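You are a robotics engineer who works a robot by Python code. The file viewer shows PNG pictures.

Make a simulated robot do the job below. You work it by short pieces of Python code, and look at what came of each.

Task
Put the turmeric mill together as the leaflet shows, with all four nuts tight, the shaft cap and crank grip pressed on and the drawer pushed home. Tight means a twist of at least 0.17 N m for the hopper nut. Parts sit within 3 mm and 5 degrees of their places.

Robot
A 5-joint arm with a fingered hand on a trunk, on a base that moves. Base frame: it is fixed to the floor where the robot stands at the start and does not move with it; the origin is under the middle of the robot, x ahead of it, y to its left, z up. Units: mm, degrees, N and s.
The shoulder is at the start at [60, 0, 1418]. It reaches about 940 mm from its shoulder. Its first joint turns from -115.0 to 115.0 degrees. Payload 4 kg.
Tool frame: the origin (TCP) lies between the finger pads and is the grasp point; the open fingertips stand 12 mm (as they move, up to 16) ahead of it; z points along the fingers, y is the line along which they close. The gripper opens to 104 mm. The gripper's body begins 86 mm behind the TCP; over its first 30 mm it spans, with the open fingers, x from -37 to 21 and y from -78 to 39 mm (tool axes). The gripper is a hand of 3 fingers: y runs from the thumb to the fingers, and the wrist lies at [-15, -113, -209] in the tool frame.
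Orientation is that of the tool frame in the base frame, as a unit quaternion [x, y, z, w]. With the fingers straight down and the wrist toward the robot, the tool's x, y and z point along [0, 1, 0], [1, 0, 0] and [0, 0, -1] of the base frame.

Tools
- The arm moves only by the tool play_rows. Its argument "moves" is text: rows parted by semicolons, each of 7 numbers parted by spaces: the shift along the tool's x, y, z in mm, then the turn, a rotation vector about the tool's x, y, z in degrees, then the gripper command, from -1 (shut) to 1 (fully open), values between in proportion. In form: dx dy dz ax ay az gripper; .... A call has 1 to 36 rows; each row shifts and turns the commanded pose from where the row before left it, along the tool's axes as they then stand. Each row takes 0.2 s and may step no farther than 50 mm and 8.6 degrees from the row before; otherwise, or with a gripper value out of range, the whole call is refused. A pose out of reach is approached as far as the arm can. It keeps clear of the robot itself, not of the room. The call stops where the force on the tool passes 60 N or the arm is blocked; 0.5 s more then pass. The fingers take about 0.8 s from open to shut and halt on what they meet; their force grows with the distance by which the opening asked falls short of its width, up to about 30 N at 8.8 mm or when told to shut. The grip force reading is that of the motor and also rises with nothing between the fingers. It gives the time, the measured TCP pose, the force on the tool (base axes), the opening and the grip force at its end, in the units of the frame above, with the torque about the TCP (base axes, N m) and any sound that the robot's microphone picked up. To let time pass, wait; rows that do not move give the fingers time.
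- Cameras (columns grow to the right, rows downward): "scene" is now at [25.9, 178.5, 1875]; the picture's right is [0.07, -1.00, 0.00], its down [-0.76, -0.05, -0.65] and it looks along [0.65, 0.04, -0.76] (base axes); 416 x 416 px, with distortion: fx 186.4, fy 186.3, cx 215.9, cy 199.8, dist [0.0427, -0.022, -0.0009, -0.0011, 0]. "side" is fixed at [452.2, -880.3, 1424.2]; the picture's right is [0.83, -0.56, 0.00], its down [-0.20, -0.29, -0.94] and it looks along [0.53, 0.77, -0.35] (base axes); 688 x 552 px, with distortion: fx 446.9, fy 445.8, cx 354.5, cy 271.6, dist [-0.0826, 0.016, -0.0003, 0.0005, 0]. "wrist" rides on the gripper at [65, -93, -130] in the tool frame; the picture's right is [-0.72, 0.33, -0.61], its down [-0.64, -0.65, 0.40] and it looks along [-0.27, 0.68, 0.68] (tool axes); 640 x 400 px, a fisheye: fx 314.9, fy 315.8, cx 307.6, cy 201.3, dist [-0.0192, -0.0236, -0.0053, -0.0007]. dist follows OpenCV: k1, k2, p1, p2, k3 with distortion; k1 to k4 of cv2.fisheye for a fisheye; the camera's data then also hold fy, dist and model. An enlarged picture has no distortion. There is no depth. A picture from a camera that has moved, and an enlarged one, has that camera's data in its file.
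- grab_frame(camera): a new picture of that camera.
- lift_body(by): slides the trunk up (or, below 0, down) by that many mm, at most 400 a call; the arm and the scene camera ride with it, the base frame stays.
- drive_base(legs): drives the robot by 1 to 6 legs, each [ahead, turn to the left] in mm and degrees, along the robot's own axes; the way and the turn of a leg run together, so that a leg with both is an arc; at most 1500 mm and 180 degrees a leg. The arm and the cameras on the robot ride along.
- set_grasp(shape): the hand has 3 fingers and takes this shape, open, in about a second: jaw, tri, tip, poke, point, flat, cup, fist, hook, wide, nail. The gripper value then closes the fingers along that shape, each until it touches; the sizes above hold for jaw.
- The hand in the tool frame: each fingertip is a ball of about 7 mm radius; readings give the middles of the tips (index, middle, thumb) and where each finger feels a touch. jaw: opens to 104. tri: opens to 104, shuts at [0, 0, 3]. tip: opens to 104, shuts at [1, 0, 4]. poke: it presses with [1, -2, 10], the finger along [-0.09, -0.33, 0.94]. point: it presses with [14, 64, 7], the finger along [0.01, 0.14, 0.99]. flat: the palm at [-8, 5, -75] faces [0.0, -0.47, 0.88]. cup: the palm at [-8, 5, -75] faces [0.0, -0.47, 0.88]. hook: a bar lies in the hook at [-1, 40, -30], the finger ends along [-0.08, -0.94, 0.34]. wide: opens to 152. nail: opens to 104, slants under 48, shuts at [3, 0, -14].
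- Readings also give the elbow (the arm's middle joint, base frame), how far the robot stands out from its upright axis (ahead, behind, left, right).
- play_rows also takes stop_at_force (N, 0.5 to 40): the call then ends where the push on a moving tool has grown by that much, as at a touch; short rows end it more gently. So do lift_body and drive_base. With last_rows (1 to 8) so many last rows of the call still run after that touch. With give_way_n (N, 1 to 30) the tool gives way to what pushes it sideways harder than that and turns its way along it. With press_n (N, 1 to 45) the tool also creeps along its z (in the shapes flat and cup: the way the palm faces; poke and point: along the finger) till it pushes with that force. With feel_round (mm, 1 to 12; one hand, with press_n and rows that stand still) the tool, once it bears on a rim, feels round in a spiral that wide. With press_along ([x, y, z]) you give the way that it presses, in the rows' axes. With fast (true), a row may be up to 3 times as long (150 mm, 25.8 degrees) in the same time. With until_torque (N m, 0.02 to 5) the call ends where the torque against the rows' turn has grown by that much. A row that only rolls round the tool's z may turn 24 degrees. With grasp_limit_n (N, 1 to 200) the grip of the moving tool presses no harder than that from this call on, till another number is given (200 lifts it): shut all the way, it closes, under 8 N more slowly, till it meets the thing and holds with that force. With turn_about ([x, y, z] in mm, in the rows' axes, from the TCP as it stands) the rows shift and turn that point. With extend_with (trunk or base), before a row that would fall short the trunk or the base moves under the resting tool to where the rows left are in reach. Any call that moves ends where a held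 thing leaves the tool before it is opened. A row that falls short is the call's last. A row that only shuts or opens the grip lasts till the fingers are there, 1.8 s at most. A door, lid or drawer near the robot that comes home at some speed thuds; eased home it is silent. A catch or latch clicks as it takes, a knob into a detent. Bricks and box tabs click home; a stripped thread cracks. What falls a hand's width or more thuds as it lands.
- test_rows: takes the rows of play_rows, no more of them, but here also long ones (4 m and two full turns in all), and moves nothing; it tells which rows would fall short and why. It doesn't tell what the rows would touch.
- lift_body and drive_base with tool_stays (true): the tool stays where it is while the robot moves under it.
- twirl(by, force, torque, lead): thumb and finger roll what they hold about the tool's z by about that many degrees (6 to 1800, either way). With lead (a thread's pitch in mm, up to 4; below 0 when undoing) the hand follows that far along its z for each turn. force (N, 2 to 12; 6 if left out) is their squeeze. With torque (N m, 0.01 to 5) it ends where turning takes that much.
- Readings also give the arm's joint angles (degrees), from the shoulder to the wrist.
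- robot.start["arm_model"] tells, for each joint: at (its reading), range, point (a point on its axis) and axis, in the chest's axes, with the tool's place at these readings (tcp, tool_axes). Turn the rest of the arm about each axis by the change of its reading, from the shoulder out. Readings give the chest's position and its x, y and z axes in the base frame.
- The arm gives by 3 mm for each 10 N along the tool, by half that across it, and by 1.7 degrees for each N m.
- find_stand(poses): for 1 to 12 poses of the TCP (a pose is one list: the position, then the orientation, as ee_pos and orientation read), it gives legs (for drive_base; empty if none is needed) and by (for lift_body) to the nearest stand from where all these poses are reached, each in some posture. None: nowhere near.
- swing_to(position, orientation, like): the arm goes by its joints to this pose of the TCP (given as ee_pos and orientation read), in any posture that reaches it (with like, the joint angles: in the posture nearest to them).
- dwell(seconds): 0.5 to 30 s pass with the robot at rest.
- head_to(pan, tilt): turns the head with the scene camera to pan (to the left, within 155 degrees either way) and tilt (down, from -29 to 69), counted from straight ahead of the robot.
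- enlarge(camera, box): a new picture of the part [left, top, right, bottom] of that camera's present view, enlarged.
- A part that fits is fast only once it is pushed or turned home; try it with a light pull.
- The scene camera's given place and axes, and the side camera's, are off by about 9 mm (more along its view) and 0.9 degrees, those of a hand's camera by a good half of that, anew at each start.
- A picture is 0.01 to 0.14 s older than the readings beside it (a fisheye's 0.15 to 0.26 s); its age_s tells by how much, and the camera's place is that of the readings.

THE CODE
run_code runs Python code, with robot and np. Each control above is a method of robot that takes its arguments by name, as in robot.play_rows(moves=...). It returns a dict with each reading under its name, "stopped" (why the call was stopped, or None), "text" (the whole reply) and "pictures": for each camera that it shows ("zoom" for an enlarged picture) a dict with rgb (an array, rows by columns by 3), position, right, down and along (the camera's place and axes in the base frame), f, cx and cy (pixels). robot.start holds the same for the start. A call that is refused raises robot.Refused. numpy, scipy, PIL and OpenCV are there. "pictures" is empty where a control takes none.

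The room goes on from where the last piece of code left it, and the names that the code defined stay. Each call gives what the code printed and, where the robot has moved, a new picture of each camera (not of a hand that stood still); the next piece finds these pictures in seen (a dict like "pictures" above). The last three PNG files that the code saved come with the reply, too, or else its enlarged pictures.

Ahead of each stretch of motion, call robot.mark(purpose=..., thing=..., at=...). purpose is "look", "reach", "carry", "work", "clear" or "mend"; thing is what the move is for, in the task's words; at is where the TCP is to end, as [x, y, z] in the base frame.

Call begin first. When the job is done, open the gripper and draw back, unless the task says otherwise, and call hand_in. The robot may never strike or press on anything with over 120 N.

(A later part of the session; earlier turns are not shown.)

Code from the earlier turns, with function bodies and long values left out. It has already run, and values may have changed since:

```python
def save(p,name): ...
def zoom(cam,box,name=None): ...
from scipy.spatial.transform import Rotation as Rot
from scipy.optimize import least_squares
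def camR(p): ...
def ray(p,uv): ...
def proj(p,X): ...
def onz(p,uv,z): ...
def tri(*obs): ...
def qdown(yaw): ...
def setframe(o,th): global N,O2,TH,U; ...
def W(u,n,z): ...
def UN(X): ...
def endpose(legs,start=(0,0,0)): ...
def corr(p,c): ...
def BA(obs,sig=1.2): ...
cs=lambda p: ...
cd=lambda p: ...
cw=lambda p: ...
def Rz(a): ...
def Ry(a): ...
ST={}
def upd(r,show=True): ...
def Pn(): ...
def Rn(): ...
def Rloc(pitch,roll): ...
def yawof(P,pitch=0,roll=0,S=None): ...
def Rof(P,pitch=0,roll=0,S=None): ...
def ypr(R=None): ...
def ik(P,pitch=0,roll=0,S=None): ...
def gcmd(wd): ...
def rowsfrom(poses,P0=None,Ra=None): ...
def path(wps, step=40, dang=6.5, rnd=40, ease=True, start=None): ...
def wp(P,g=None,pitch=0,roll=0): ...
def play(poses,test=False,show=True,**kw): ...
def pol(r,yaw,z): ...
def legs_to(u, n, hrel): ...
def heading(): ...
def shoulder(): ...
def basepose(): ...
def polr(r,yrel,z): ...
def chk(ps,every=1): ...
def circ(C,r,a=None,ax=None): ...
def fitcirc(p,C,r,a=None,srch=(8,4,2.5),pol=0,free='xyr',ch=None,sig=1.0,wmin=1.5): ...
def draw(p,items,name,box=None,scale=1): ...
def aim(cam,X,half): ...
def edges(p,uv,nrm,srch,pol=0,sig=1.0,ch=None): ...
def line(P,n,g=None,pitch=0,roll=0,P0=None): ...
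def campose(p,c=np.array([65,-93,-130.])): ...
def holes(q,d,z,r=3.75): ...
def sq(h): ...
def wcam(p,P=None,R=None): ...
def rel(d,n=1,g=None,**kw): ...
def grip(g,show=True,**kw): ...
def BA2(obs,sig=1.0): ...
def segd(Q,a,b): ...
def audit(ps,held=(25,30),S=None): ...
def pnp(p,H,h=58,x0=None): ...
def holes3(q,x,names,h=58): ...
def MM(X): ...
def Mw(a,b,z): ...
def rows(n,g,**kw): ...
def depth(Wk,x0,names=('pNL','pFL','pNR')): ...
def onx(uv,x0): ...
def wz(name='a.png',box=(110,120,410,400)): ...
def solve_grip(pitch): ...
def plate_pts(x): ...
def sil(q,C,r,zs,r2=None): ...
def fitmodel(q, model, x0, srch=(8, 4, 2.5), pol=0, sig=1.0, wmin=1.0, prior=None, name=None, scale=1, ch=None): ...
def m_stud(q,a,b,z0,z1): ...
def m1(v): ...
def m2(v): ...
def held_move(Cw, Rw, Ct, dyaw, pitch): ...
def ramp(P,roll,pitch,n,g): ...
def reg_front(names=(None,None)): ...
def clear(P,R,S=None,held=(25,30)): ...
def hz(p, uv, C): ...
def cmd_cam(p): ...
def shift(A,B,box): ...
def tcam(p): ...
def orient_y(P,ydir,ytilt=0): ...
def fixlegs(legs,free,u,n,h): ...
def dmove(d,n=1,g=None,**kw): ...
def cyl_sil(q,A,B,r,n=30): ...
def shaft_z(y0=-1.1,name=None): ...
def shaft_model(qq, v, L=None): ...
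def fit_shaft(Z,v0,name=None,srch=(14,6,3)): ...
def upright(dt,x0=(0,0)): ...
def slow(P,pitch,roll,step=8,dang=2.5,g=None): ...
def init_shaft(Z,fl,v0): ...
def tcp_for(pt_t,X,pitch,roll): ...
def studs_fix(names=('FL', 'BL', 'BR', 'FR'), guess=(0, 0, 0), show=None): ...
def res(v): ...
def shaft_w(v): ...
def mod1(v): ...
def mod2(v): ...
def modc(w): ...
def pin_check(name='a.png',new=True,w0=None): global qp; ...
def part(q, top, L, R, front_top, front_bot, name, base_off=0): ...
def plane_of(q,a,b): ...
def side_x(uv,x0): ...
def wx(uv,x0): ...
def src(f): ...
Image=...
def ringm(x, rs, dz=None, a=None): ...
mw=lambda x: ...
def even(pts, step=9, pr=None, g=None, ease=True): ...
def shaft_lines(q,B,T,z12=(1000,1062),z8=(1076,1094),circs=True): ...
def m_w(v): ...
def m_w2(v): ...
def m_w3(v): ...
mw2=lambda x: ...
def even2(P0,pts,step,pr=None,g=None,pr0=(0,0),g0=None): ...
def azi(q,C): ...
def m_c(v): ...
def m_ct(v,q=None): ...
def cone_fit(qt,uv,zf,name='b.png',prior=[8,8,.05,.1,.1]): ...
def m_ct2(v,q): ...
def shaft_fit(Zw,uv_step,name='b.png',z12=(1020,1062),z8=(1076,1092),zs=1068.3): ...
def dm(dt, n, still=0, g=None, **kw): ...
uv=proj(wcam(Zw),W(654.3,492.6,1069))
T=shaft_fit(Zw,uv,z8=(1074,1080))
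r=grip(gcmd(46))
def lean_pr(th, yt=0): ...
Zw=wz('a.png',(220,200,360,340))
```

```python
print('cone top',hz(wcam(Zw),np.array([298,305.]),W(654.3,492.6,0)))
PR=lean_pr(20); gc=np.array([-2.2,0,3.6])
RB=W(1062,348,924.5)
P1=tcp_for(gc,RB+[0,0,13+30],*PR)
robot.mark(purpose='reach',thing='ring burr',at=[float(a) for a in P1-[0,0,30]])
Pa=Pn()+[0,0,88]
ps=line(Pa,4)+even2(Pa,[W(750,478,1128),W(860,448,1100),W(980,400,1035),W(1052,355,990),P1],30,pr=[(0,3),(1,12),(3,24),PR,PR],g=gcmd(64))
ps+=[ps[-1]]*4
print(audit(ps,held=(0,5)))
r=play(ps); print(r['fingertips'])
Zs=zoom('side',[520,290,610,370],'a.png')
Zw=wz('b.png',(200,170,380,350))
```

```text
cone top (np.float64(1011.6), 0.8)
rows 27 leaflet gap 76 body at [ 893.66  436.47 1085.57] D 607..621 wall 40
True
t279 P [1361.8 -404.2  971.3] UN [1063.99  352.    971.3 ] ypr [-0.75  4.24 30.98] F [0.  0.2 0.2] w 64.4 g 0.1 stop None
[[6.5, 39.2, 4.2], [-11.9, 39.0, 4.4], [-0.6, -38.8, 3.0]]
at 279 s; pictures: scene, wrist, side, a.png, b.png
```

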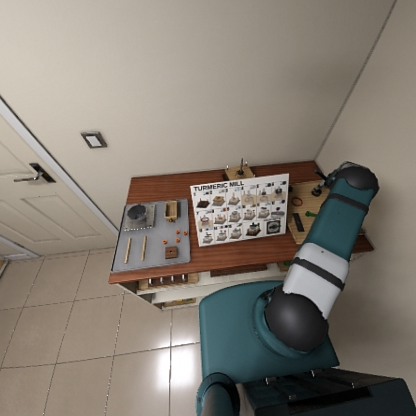

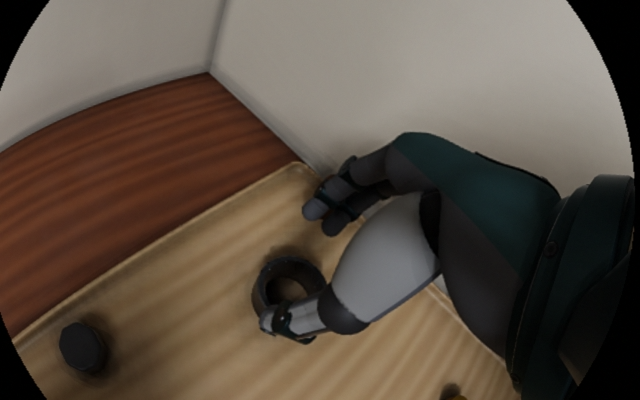

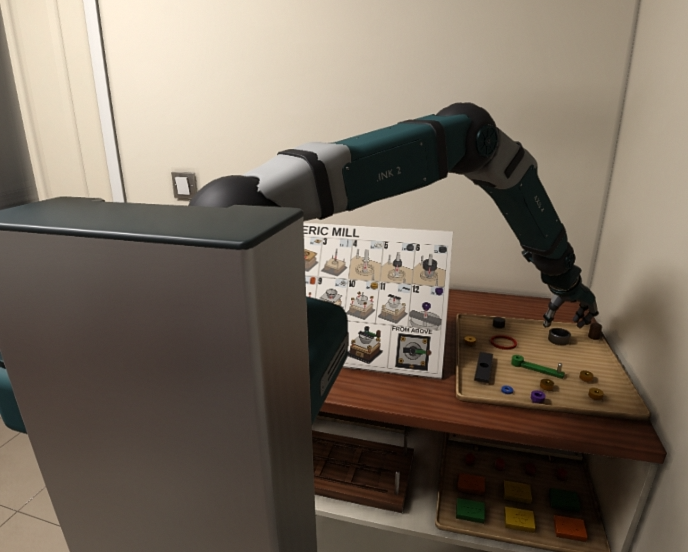

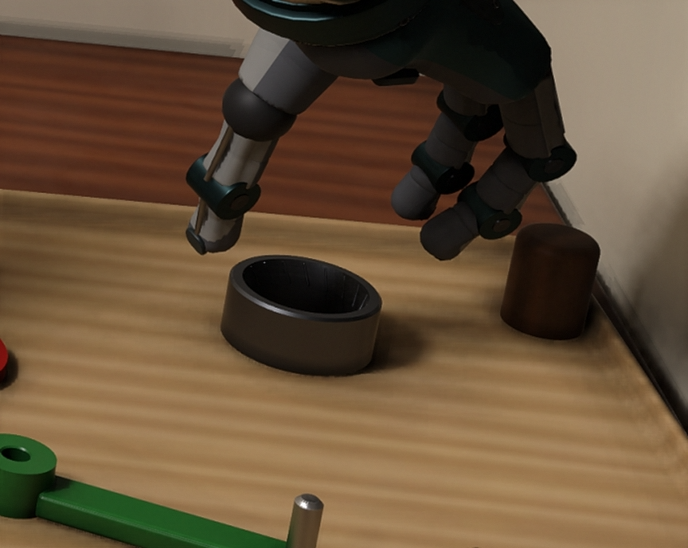

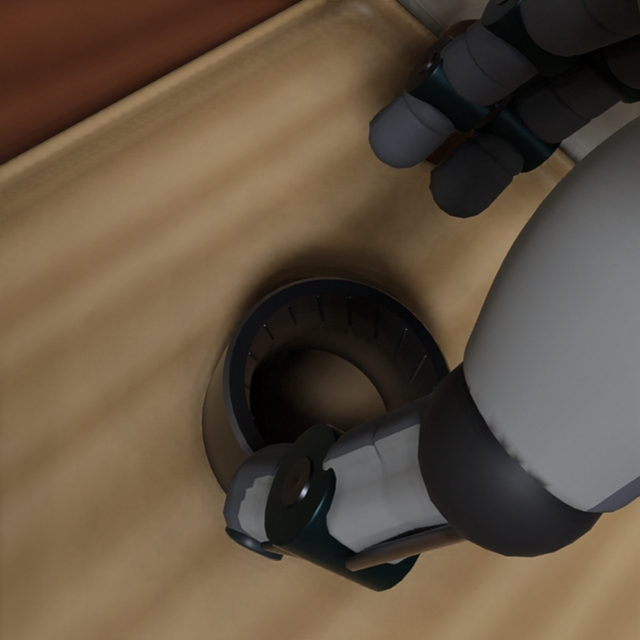

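```python
qw=wcam(Zw); qs=cd(Zs)
def m_rb(v,q,z=944.5):
    C=np.r_[v[:2],z]; a0=azi(q,C)
    return [circ(C-[0,0,.8],v[2],a0+180+np.linspace(-75,60,50)),circ(C-[0,0,19.5],v[2],a0+np.linspace(-60,-5,20))]
X=onz(qw,np.array([341,382.]),944.5); print(UN(X))
for z in (942.5,944.5):
    v,e,n=fitmodel(qw,lambda v:m_rb(v,qw,z),np.r_[X[:2],24.5],srch=(12,6,3),name='b.png'); print(z,UN(np.r_[v[:2],z]),v[2],e,n)
X2,e=tri((qw,proj(qw,np.r_[v[:2],z])),(qs,(305.5,288))); print(UN(X2),e)
ft=np.array(ST['fingertips']); print(proj(qs,Pn()+ft@Rn().T), proj(qw,Pn()+ft@Rn().T))
```

```text
[1061.75  346.28  944.5 ]
942.5 [1062.63  345.65  942.5 ] 24.653920122986012 0.24 38
944.5 [1061.48  345.29  944.5 ] 24.454674540045463 0.19 35
[1062.55  345.46  942.87] [0.2, 0.2]
[[409.03 192.73]
 [436.9  231.89]
 [213.5  221.47]] [[399.63 134.73]
 [459.78 189.48]
 [282.86 493.07]]
at 279 s; pictures: b.png
```

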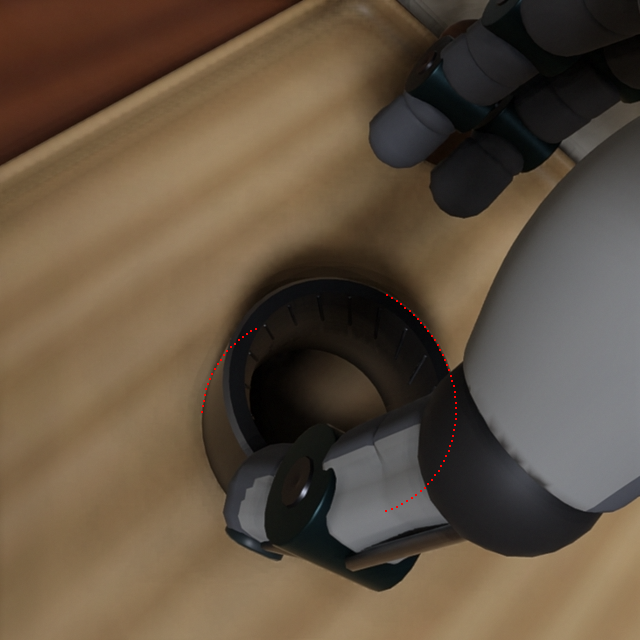

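```python
def vis_arc(q,C,r,test,ax=None,n=120):
    a=np.linspace(0,360,n,endpoint=False); uv=proj(q,circ(C,r,a,ax) if ax is not None else circ(C,r,a)); ok=np.array([bool(test(*p)) for p in uv])
    if ok.all(): return [a]
    k=int(np.argmin(ok)); a=np.roll(a,-k); ok=np.roll(ok,-k); a=np.unwrap(a,period=360); out=[];cur=[]
    for x,o in zip(a,ok):
        if o: cur.append(x)
        elif cur: out.append(np.array(cur)); cur=[]
    if cur: out.append(np.array(cur))
    return [o for o in out if len(o)>3]
C=np.r_[v[:2],944.5]
A1=vis_arc(qw,C,24.5,lambda x,y:y<355 and x>240); A2=vis_arc(qw,C-[0,0,19.5],24.5,lambda x,y:x<222 and y>380 and y<480)
m=lambda v:[circ(np.r_[v[:2],943.7],v[2],a) for a in A1]+[circ(np.r_[v[:2],925],v[2],a) for a in A2]
v,e,n=fitmodel(qw,m,np.r_[v[:2],24.5],srch=(8,5,3),name='b.png'); print(UN(np.r_[v[:2],0]),v[2],e,n)
RB=np.r_[v[:2],924.5]
```

```text
[1061.4   344.98    0.  ] 24.534814342524786 0.26 55
at 279 s; pictures: b.png
```

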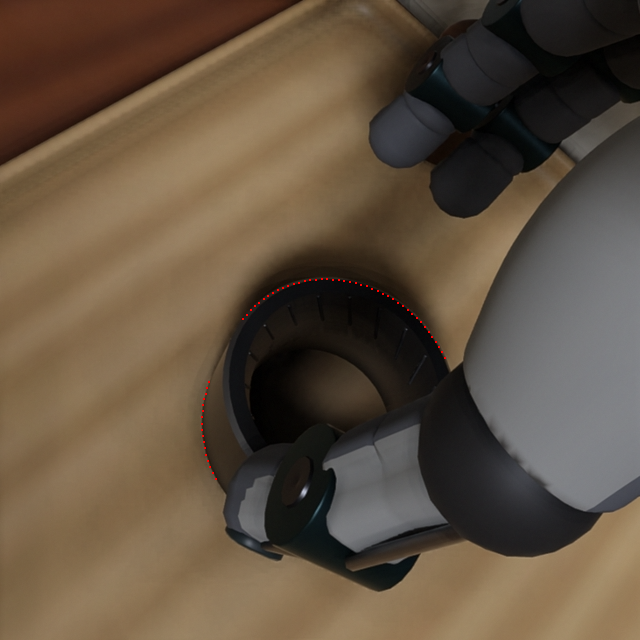

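```python
gc=np.array([-2.3,0,3.8])
P1=tcp_for(gc,RB+[0,0,13.2],*PR); Pa=P1+[0,0,22]; print(UN(P1),P1-Pn())
ps=line(Pa,2,pitch=PR[0],roll=PR[1])+line(P1,4,pitch=PR[0],roll=PR[1],P0=Pa); ps+=[ps[-1]]*4
r=play(ps,stop_at_force=3); print(r['fingertips'],r.get('touch'))
Zs=zoom('side',[525,305,595,365],'a.png')
Zw=wz('b.png',(220,180,380,340))
```

```text
[1061.05  345.77  942.06] [ -6.63  -1.88 -29.24]
t281 P [1353.8 -405.6  942.3] UN [1059.8   345.05  942.3 ] ypr [-0.78  4.58 31.14] F [ 0.1 -0.2 -0.6] w 64.4 g 0.1 stop None
[[6.5, 39.2, 4.2], [-11.9, 39.0, 4.4], [-0.6, -38.8, 3.0]] None
at 281 s; pictures: scene, wrist, side, a.png, b.png
```

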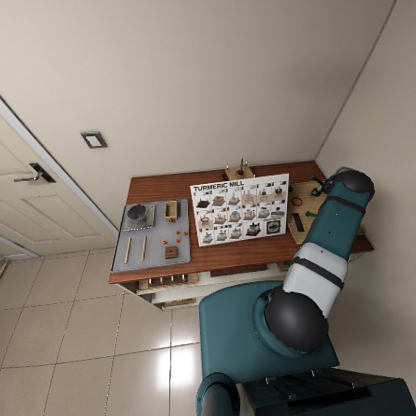

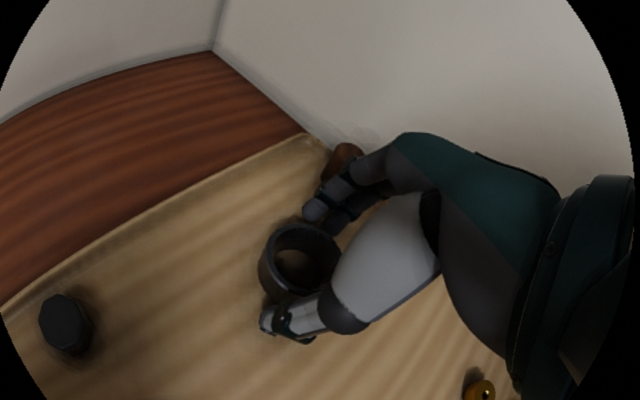

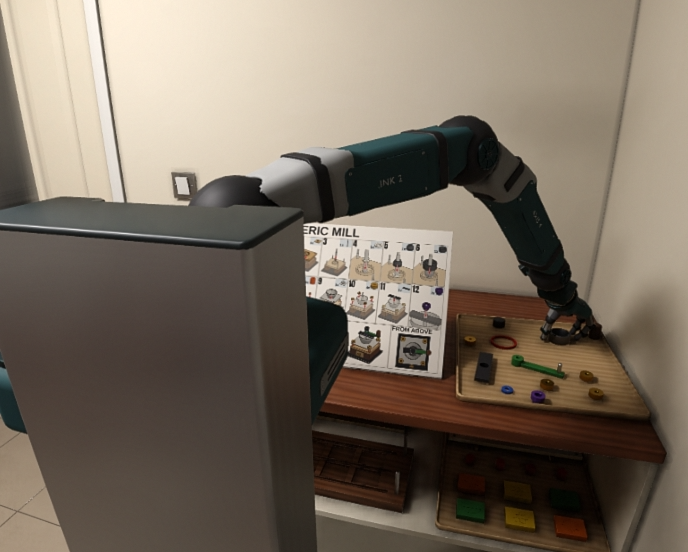

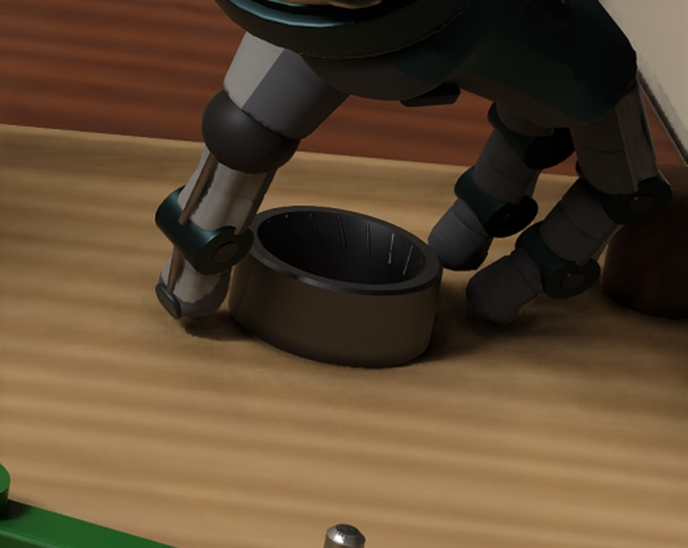

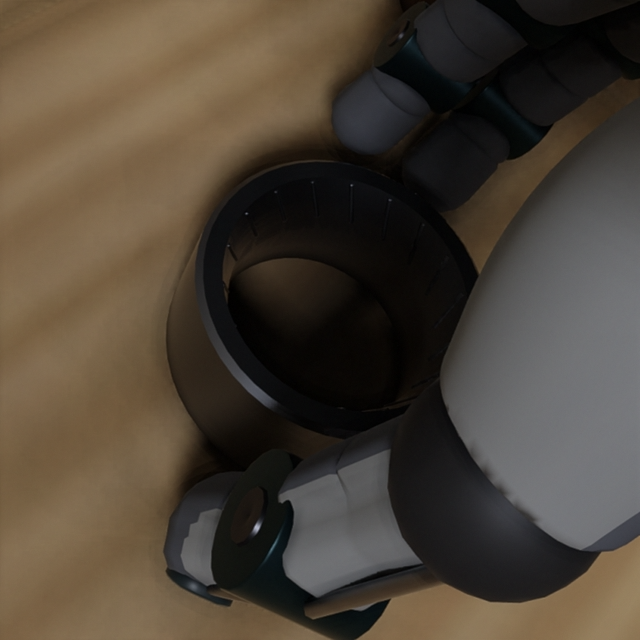

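```python
qw=wcam(Zw)
C=RB+[0,0,20]
A1=vis_arc(qw,C,24.5,lambda x,y:y<235 and 205<x<390); A2=vis_arc(qw,C-[0,0,19.5],24.5,lambda x,y:x<215 and y>300 and y<440)
m=lambda v:[circ(np.r_[v[:2],943.7],24.5,a) for a in A1]+[circ(np.r_[v[:2],925],24.5,a) for a in A2]
v,e,n=fitmodel(qw,m,RB[:2],srch=(12,6,3),name='b.png'); print(UN(np.r_[v[:2],0]),e,n)
G=Pn()+Rn()@gc; print('ring centre at grip height, tool',Rn().T@(np.r_[v[:2],G[2]]-Pn()),G[2])
c=Rn().T@(np.r_[v[:2],G[2]]-Pn())
if abs(c[0]+2.3)<2.5 and abs(c[1])<3.5:
    r=grip(-1,grasp_limit_n=8); r=rows(2,-1)
    Z0=wz(None,(220,180,380,340))
    robot.mark(purpose='carry',thing='ring burr',at=[float(a) for a in Mw(0,0,1008)])
    r=dmove([0,0,20],4)
    Zw=wz('c.png',(220,180,380,340)); print(shift(Z0,Zw,(215,230,390,420)))
    Zs=zoom('side',[525,305,595,365],'a.png')
```

```text
[1060.75  344.63    0.  ] 0.5 42
ring centre at grip height, tool [-2.22  0.69  3.83] 937.9414420938809
t283 P [1354.1 -405.7  942.1] UN [1060.07  345.21  942.1 ] ypr [-0.78  4.58 31.14] F [ 0.6 -0.8  0.8] w 41.1 g 7.7 stop None
tips [[5.8, 27.3, 4.5], [-10.7, 27.6, 3.5], [-0.5, -30.8, 3.0]] touch [[4.6, 21.5, 4.7], [-9.5, 22.4, 5.5], [-0.3, -23.7, 2.9]]
t284 P [1354.2 -405.8  942.1] UN [1060.21  345.22  942.1 ] ypr [-0.78  4.58 31.14] F [ 1.   0.3 -1.1] w 40.4 g 7.5 stop None
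tips [[6.1, 25.8, 4.2], [-10.9, 26.3, 3.9], [-0.5, -30.8, 3.0]] touch [[4.2, 21.9, 3.9], [-10.0, 21.0, 5.4], [-0.6, -23.9, 3.2]]
t285 P [1354.2 -407.5  963. ] UN [1061.49  344.11  963.  ] ypr [-0.78  4.58 31.14] F [-0.3  0.9 -0.7] w 40.3 g 8.1 stop None
tips [[6.1, 25.8, 4.2], [-10.9, 26.3, 3.9], [-0.5, -30.8, 3.0]] touch [[5.0, 21.7, 4.0], [-9.0, 21.1, 4.1], [-0.3, -24.0, 3.6]]
(np.int64(-75), np.int64(-122), 0.5)
at 285 s; pictures: scene, wrist, side, b.png, c.png, a.png
```

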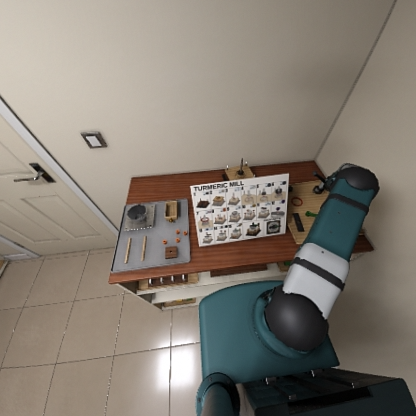

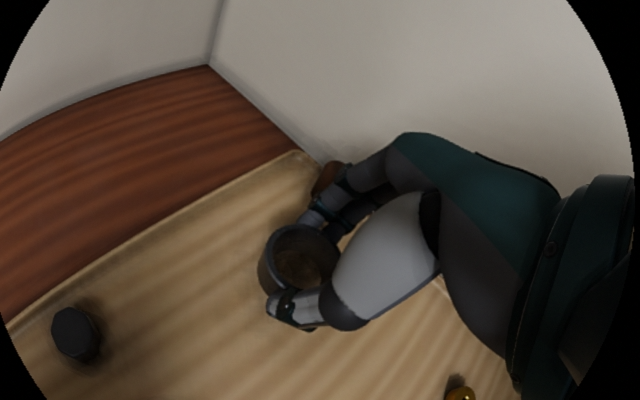

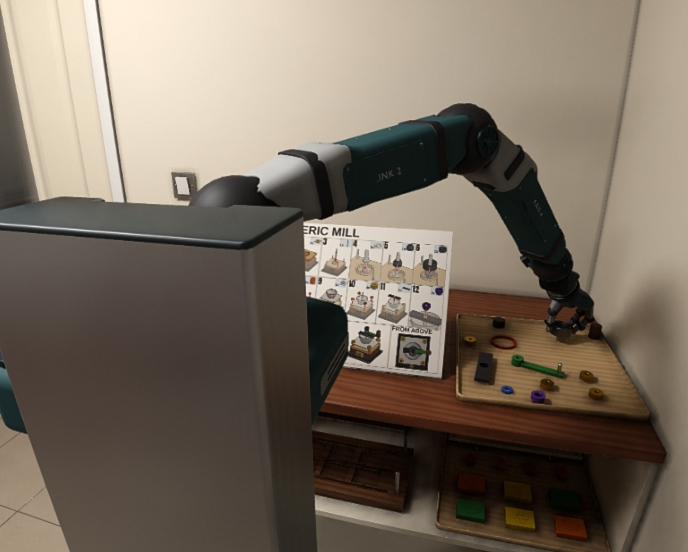

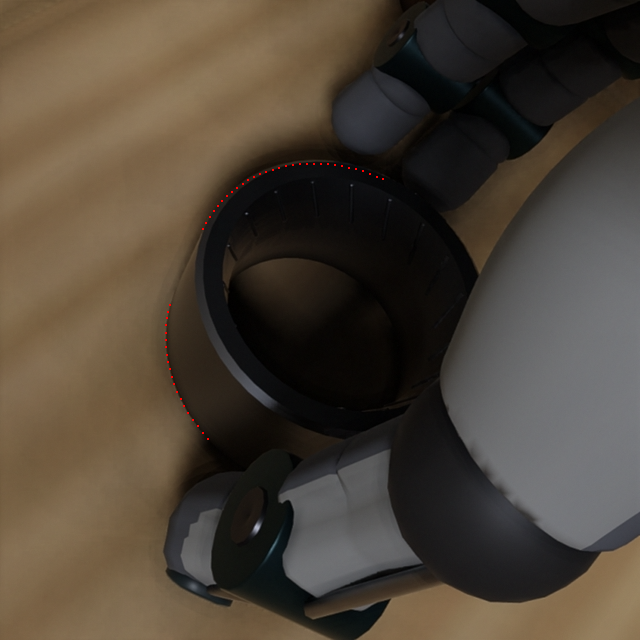

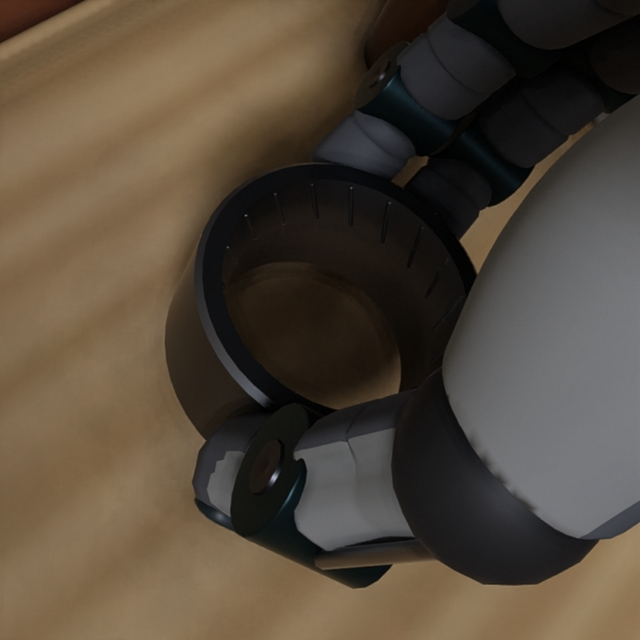

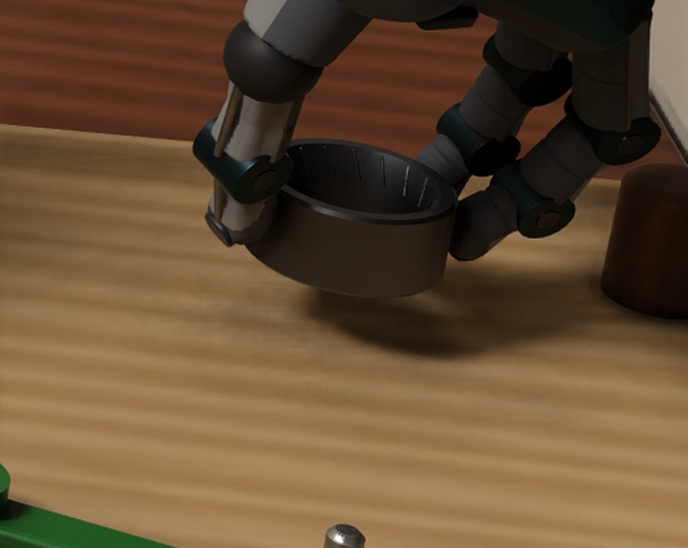

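```python
Rl=Rn().copy(); up_t=Rl.T@np.array([0,0,1.]); ex_t=np.cross([0,1,0],-up_t); ex_t/=np.linalg.norm(ex_t); ey_t=np.cross(-up_t,ex_t)
BT=np.c_[ex_t,ey_t,-up_t]   # level frame in tool axes (x left, y along the pinch, z down)
def rb_model(q,v,arcs):
    R=BT@Rot.from_rotvec(np.radians([v[3],v[4],0])).as_matrix(); C=BT@np.array(v[:3]); e1,e2,e3=R.T
    return [circ(C+e3*h,r,a,(e1,e2)) for (h,r,a) in arcs]
def rb_arcs(q,v,specs):
    C=BT@np.array(v[:3]); out=[]
    for h,r,t in specs:
        out+=[(h,r,a) for a in vis_arc(q,C+BT[:,2]*h,r,t,(BT[:,0],BT[:,1]))]
    return out
qt=tcam(Zw); c0=BT.T@np.array([-2.3,0,3.8])+[0,0,-6.8]
arcs=rb_arcs(qt,c0,[(.8,24.5,lambda x,y:y<235 and 205<x<310),(19.5,24.5,lambda x,y:x<215 and 300<y<425),(0,20,lambda x,y:x<310 and y>290),(0,23.6,lambda x,y:x<280 and 290<y<395),(.8,24.5,lambda x,y:y<300 and x>440)])
vr,e,n=fitmodel(qt,lambda v:rb_model(qt,[v[0],v[1],c0[2],v[2],v[3]],arcs),[c0[0],c0[1],0,0],srch=(8,5,3),name='b.png'); print(c0,vr,e,n)
Z0=Zw
ct=BT@np.array([vr[0],vr[1],c0[2]+20])
SH=W(654.3,492.6,1101.5)
P1=tcp_for(ct,SH+[0,0,12],*PR)
ps=even([W(1045,358,990),W(980,400,1040),W(860,448,1105),W(750,476,1132),P1],step=14.5,pr=[PR]*5)
print(audit(ps,held=(18,26)))
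r=play(ps); print(r['fingertips'],r.get('touch'))
r=rows(4,-1)
Zw=wz('a.png',(220,180,380,340))
Zc=zoom('scene',[222,140,267,185],'c.png')
```

```text
[-0.86  0.01 -2.44] [-0.79  0.44  1.89 -0.35] 0.31 60
rows 36 leaflet gap 65 body at [ 885.25  439.55 1094.98] D 582..618 wall 57
True
t292 P [1197.2   -2.3 1133.8] UN [ 652.83  491.86 1133.8 ] ypr [33.38  4.39 31.16] F [ 0.8 -0.7 -0.5] w 40.4 g 7.6 stop None
[[6.1, 25.8, 4.2], [-10.9, 26.3, 3.9], [-0.5, -30.8, 3.0]] [[6.6, 19.9, 4.8], [-9.1, 21.2, 4.2], [0.2, -24.4, 2.1]]
t293 P [1197.2   -2.1 1133.7] UN [ 652.68  491.99 1133.7 ] ypr [33.38  4.39 31.16] F [ 0.4 -0.8 -1.4] w 40.4 g 8.1 stop None
tips [[6.1, 25.8, 4.2], [-10.9, 26.3, 3.9], [-0.5, -30.8, 3.0]] touch [[5.3, 21.2, 3.6], [-9.8, 21.1, 4.2], [-0.1, -24.3, 3.5]]
at 293 s; pictures: scene, wrist, side, b.png, a.png, c.png
```

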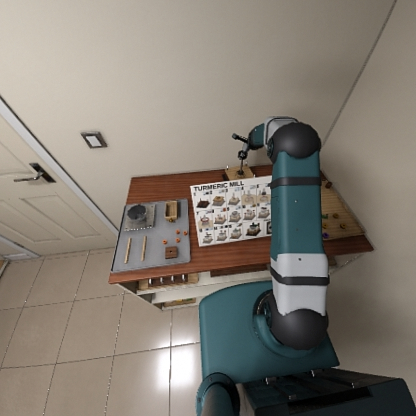

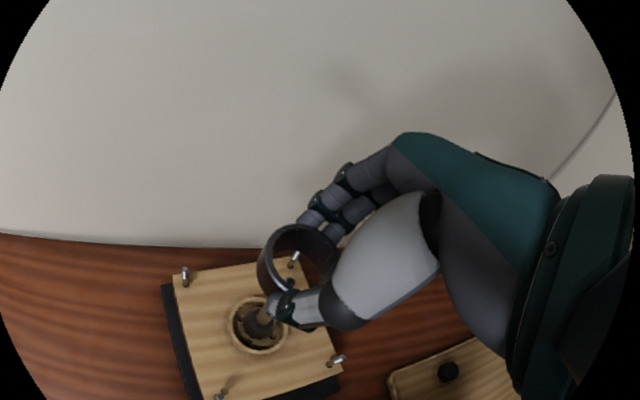

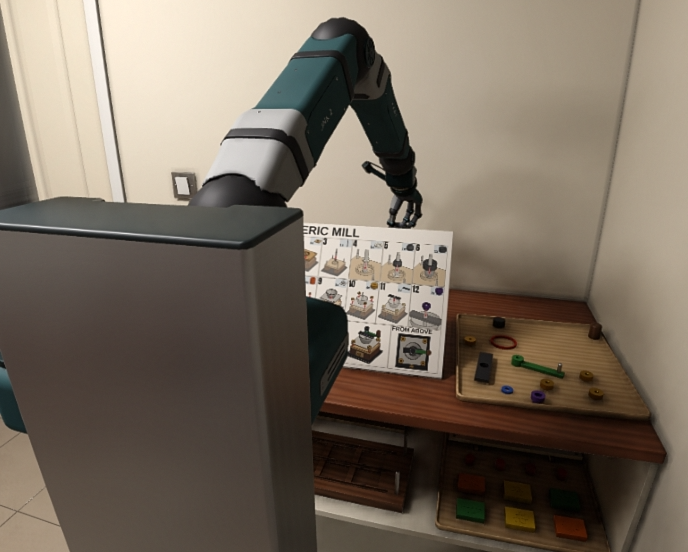

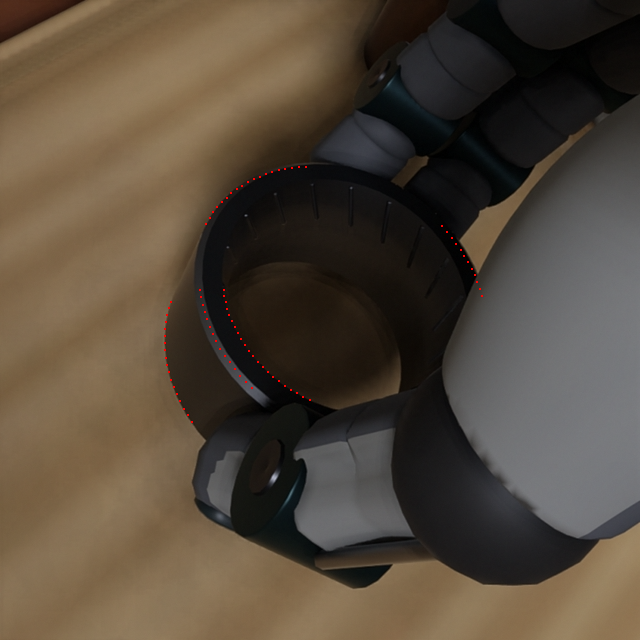

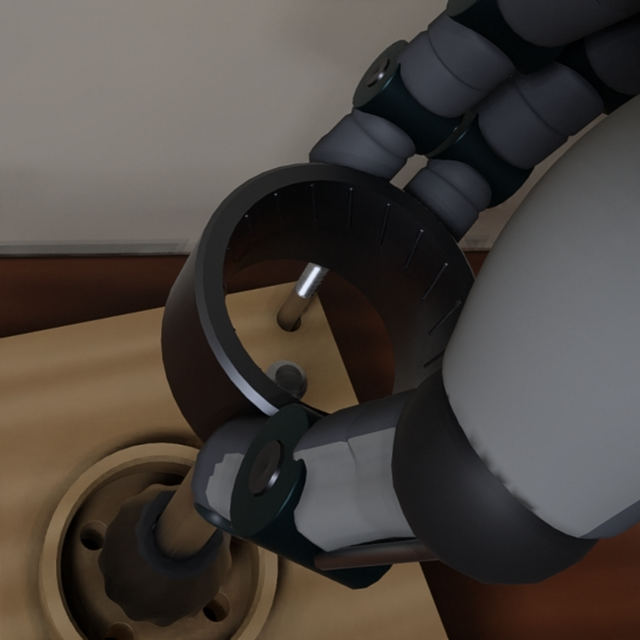

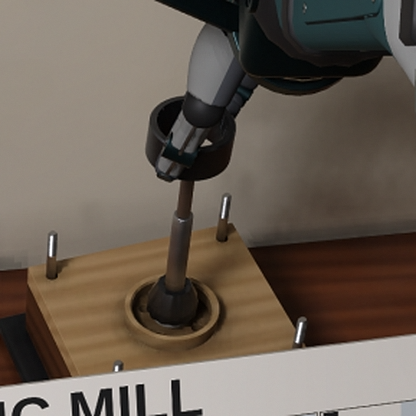

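```python
r=dm((0,0,96),12,stop_at_force=3)
Zw=wz('a.png',(220,190,380,350))
Zc=zoom('scene',[222,150,262,190],'c.png')
```

```text
t298 P [1195.4   -2.2 1037.9] UN [ 651.57  490.56 1037.9 ] ypr [33.38  4.39 31.16] F [ 0.6  0.4 -1.2] w 40.4 g 8.3 stop None
tips [[6.1, 25.8, 4.2], [-10.9, 26.3, 3.9], [-0.5, -30.8, 3.0]] touch [[5.9, 20.9, 4.5], [-9.4, 20.8, 4.7], [0.1, -24.9, 3.0]] None
at 298 s; pictures: scene, wrist, side, a.png, c.png
```

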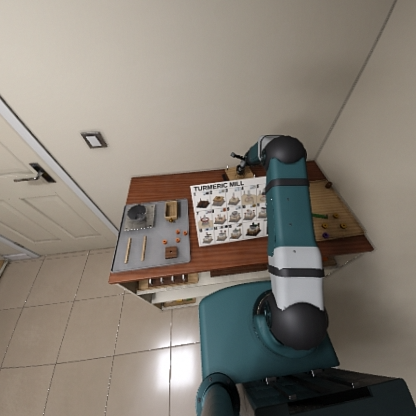

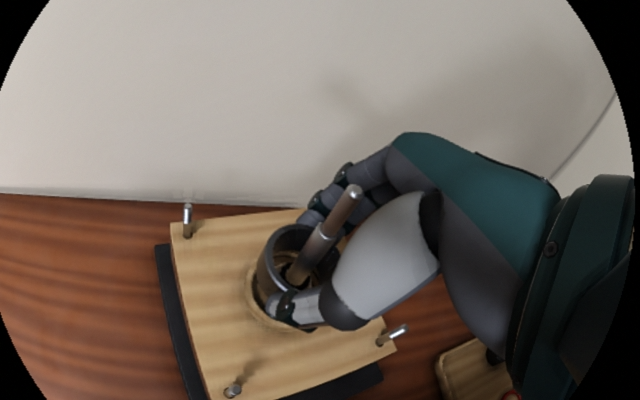

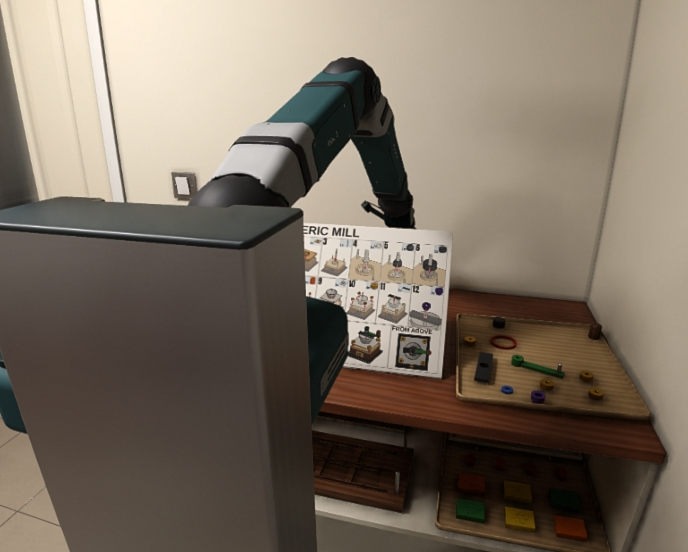

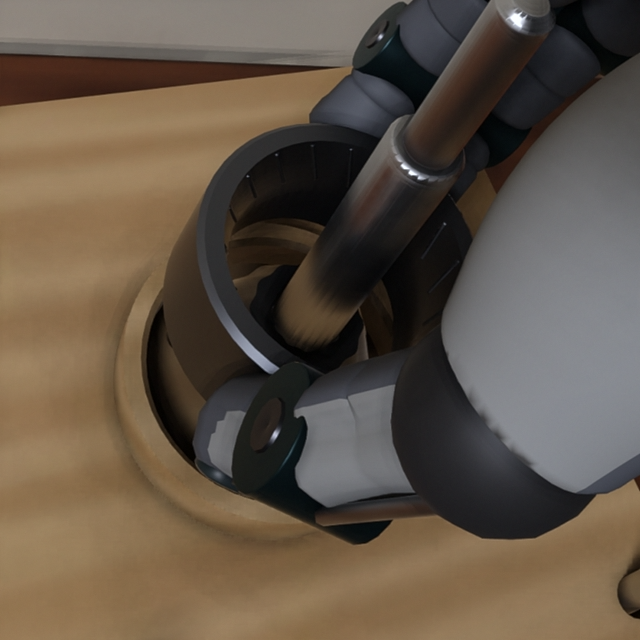

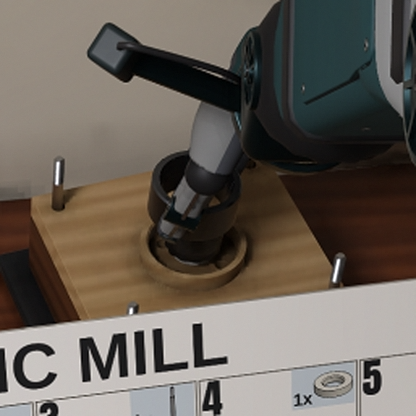

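```python
qt=tcam(Zw); qw=wcam(Zw)
c1=np.array([vr[0],vr[1],c0[2]])
arcs=rb_arcs(qt,c1,[(.8,24.5,lambda x,y:y<195 and 205<x<310),(19.5,24.5,lambda x,y:x<205 and 265<y<385),(0,20,lambda x,y:x<290 and y>255),(19.5,20,lambda x,y:y<240 and 235<x<322)])
def ring_now(Zw,v0,arcs,name=None,zfix=True):
    qt=tcam(Zw)
    v,e,n=fitmodel(qt,lambda v:rb_model(qt,[v[0],v[1],c0[2],v[2],v[3]],arcs),v0,srch=(8,5,3),name=name)
    R=BT@Rot.from_rotvec(np.radians([v[2],v[3],0])).as_matrix(); top=BT@np.array([v[0],v[1],c0[2]]); bot=Pn()+Rn()@(top+20*R[:,2]); ax=Rn()@R[:,2]
    print('ring',v,e,n,'bottom',UN(bot),'tilt u,n',np.degrees([ax@U,ax@N])); return v,bot,ax
vr2,bot,ax=ring_now(Zw,vr,arcs,'b.png')
C=W(654.3,492.6,996)
A1=vis_arc(qw,C,24.9,lambda x,y:x<192 and 315<y<455); A2=vis_arc(qw,C,29.1,lambda x,y:(x<300 and y>330) or (245<x<315 and y<260))
draw(qw,[circ(C,24.9),circ(C,29.1)],'c.png',scale=1.4)
```

```text
ring [-0.96 -0.29  0.07  4.  ] 0.52 57 bottom [ 651.02  490.47 1020.39] tilt u,n [-3.46  1.88]
at 298 s; pictures: b.png, c.png
```

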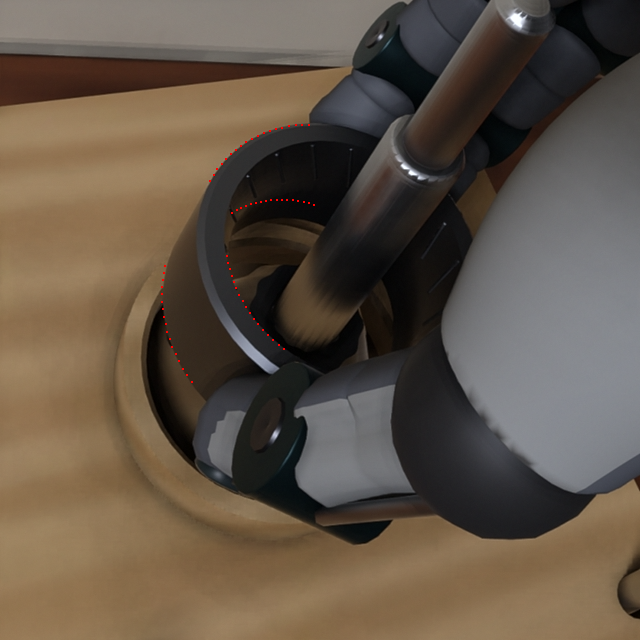

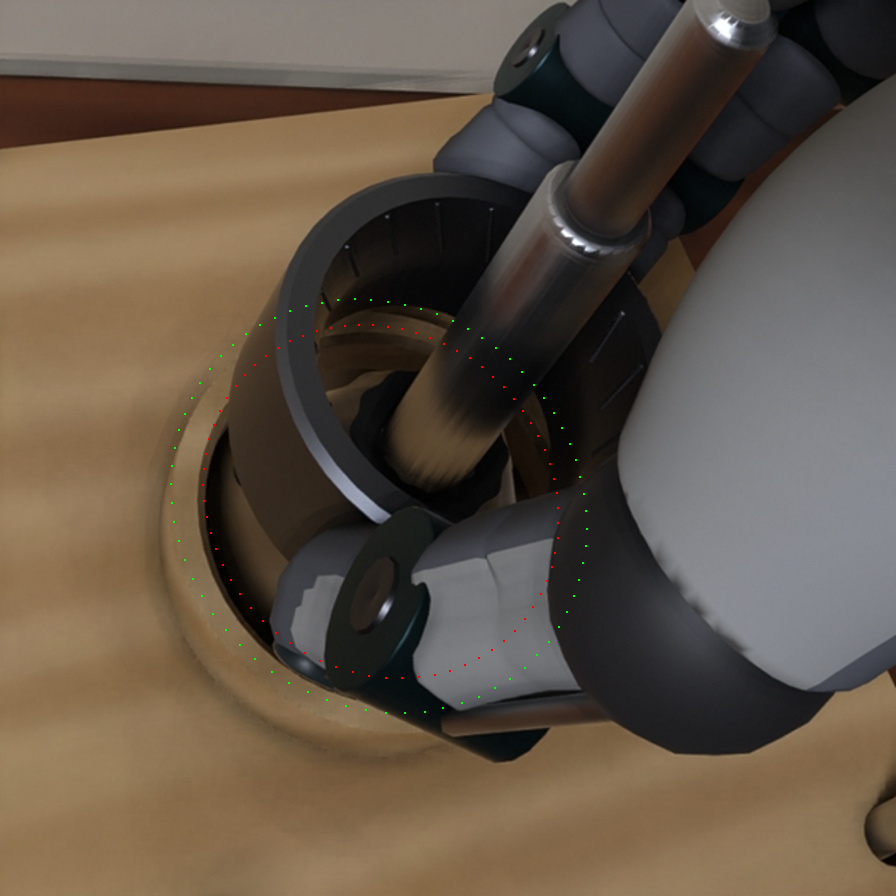

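```python
arcs=rb_arcs(qt,c1,[(.8,24.5,lambda x,y:y<195 and 205<x<310),(19.5,24.5,lambda x,y:x<205 and 265<y<385),(0,20,lambda x,y:x<290 and y>255),(0,20,lambda x,y:y<190 and 235<x<360)])
vr2,bot,ax=ring_now(Zw,vr,arcs,'b.png')
Zk=wz('a.png',(235,235,325,335)); qk=wcam(Zk)
g_=np.asarray(Zk['rgb']).astype(float); Image.fromarray((255*(g_/255)**.6).astype(np.uint8)).save('a.png')
m=lambda v:[circ(np.r_[v[:2],995.3],v[2],a) for a in A1]
for r0 in (24.9,):
    v,e,n=fitmodel(qw,lambda v:m([v[0],v[1],r0]),C[:2]-U[:2]*1,srch=(4,3,2),name='c.png',scale=1.4); print(r0,UN(np.r_[v[:2],0]),e,n)
def m_s(v): return cyl_sil(qw,np.r_[v[:2],1018],np.r_[v[:2]+v[2:4],1060],6)+[circ(np.r_[v[:2]+v[2:4]*1.2,1068.3],5.9,azi(qw,C)+np.linspace(-60,60,20))]
v,e,n=fitmodel(qw,lambda v:m_s([v[0],v[1],0,0]),C[:2],srch=(12,6,3)); print('shaft',UN(np.r_[v[:2],0]),e,n)
```

```text
ring [-0.75 -0.18  0.49  3.27] 0.7 64 bottom [ 651.04  490.42 1020.38] tilt u,n [-3.07  1.14]
24.9 [653.46 490.35   0.  ] 0.2 21
Traceback (most recent call last):
  File "code53", line 14, in fitmodel
    L=model(x); UV=[proj(q,l) for l in L]; NR=[]
  File "code162", line 10, in <lambda>
    v,e,n=fitmodel(qw,lambda v:m_s([v[0],v[1],0,0]),C[:2],srch=(12,6,3)); print('shaft',UN(np.r_[v[:2],0]),e,n)
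                               ~~~^^^^^^^^^^^^^^^^^
  File "code162", line 9, in m_s
    def m_s(v): return cyl_sil(qw,np.r_[v[:2],1018],np.r_[v[:2]+v[2:4],1060],6)+[circ(np.r_[v[:2]+v[2:4]*1.2,1068.3],5.9,azi(qw,C)+np.linspace(-60,60,20))]
                       ~~~~~~~^^^^^^^^^^^^^^^^^^^^^^^^^^^^^^^^^^^^^^^^^^^^^^^^^
  File "code85", line 9, in cyl_sil
    t=np.linspace(0,1,n)[:,None]; C=A+(B-A)*t; a=(B-A)/np.linalg.norm(B-A); v=C-q['position']; v=v-(v@a)[:,None]*a; L=np.linalg.norm(v,axis=1)[:,None]; v/=L; s=np.cross(a,v); k=r/L
                                       ~^~
ValueError: operands could not be broadcast together with shapes (5,) (3,)
at 298 s; pictures: b.png, a.png, c.png
```

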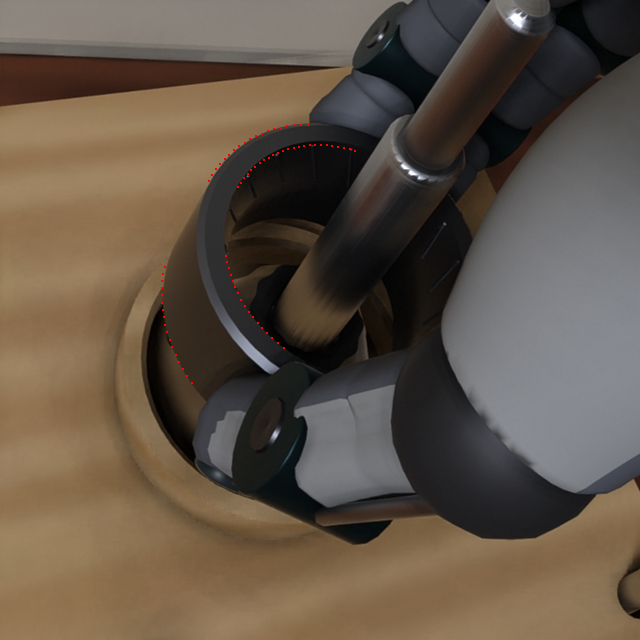

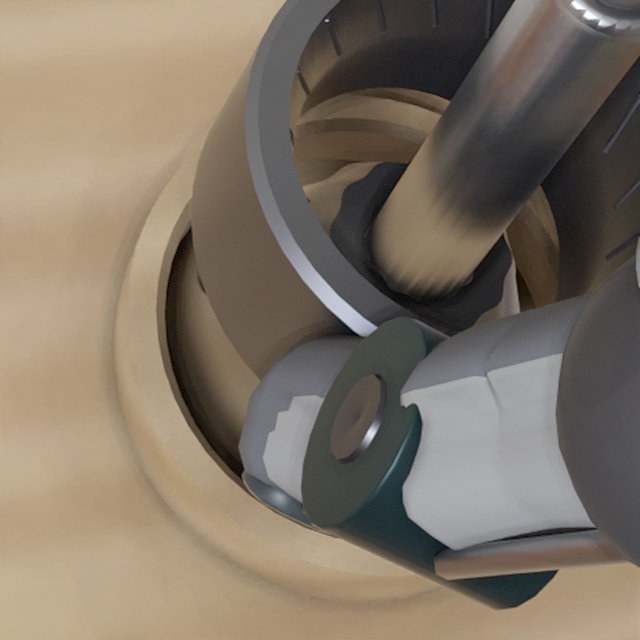

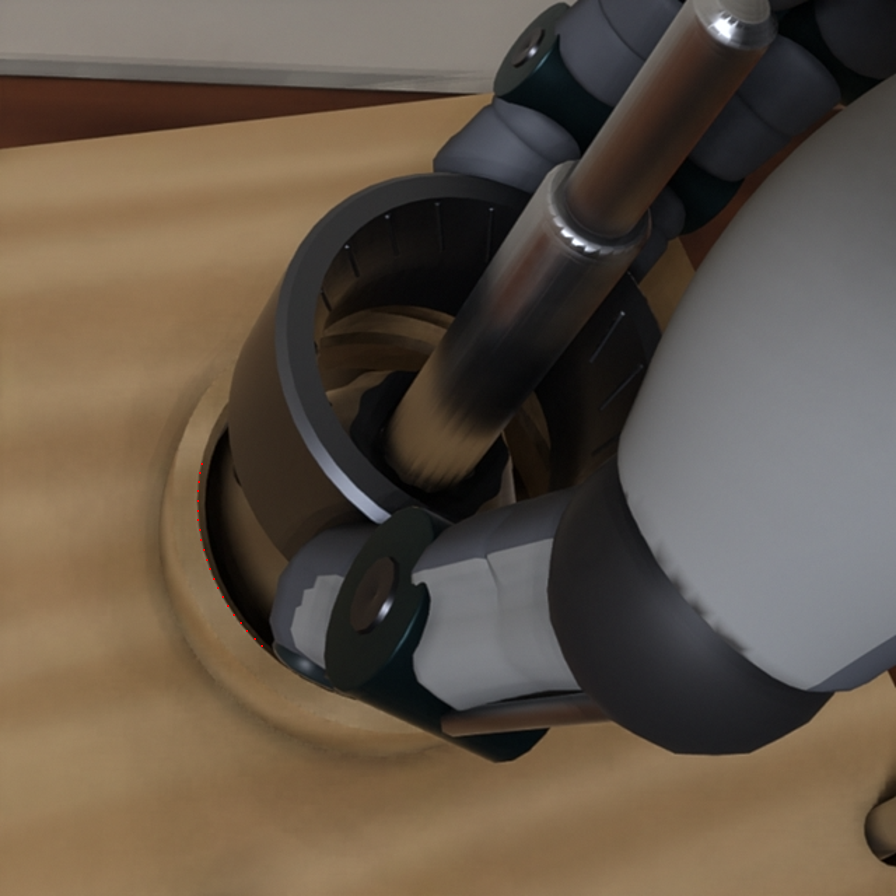

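```python
def m_s(v): return cyl_sil(qw,np.r_[v[:2],1018],np.r_[v[:2],1060],6)+[circ(np.r_[v[:2],1068.3],5.9,azi(qw,C)+np.linspace(-60,60,20))]
v,e,n=fitmodel(qw,m_s,C[:2],srch=(12,6,3)); print('shaft',UN(np.r_[v[:2],0]),e,n)
near=np.array([[186,215],[168,255],[157,310],[162,365],[185,420],[215,458]],float); far=np.array([[303,122],[350,118],[400,126],[430,136],[520,243],[530,290]],float)
for z in (996,995):
    X=onz(qk,np.vstack([near,far]),z)[:,:2]
    s=least_squares(lambda v:np.linalg.norm(X-v[:2],axis=1)-v[2],np.r_[C[:2],25]); print(z,UN(np.r_[s.x[:2],z]),s.x[2],s.fun.round(1))
print(UN(bot))
```

```text
shaft [654.16 490.77   0.  ] 0.41 65
996 [652.2  492.05 996.  ] 23.94352045443026 [-1.4 -1.1 -0.4  0.3  0.8  1.1  0.   0.5  0.9  1.3 -0.5 -1.5]
995 [652.56 492.45 995.  ] 24.06659674693153 [-1.4 -1.1 -0.4  0.3  0.8  1.1  0.   0.5  0.9  1.3 -0.5 -1.5]
[ 651.04  490.42 1020.38]
at 298 s; pictures: none, as the robot has not moved
```

```python
PR2=lean_pr(18.0)
bt=Rn().T@(bot-Pn())
P1=tcp_for(bt,W(654.2,490.8,1002.5),*PR2); print(P1-Pn())
ps=slow(P1,PR2[0],PR2[1],step=4.5); ps+=[ps[-1]]*6
r=play(ps,stop_at_force=3); print(r['fingertips'],r.get('touch'))
Zw=wz('a.png',(220,190,380,350))
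Zc=zoom('scene',[222,150,262,190],'c.png')
vr3,bot,ax=ring_now(Zw,vr2,arcs,'b.png')
```

```text
[  2.26  -1.51 -17.87]
t300 P [1197.6   -2.5 1019.7] UN [ 653.24  492.03 1019.7 ] ypr [33.7   3.83 28.69] F [ 0.1  0.8 -1.1] w 40.4 g 7.6 stop None
[[6.1, 25.8, 4.2], [-10.9, 26.3, 3.9], [-0.9, -29.7, 2.3]] [[6.4, 21.1, 3.8], [-9.0, 20.9, 4.0], [0.7, -24.9, 3.5]]
ring [-1.08 -0.07  0.42  3.17] 0.62 66 bottom [ 653.58  491.57 1002.18] tilt u,n [-1.43  0.3 ]
at 300 s; pictures: scene, wrist, side, a.png, c.png, b.png
```

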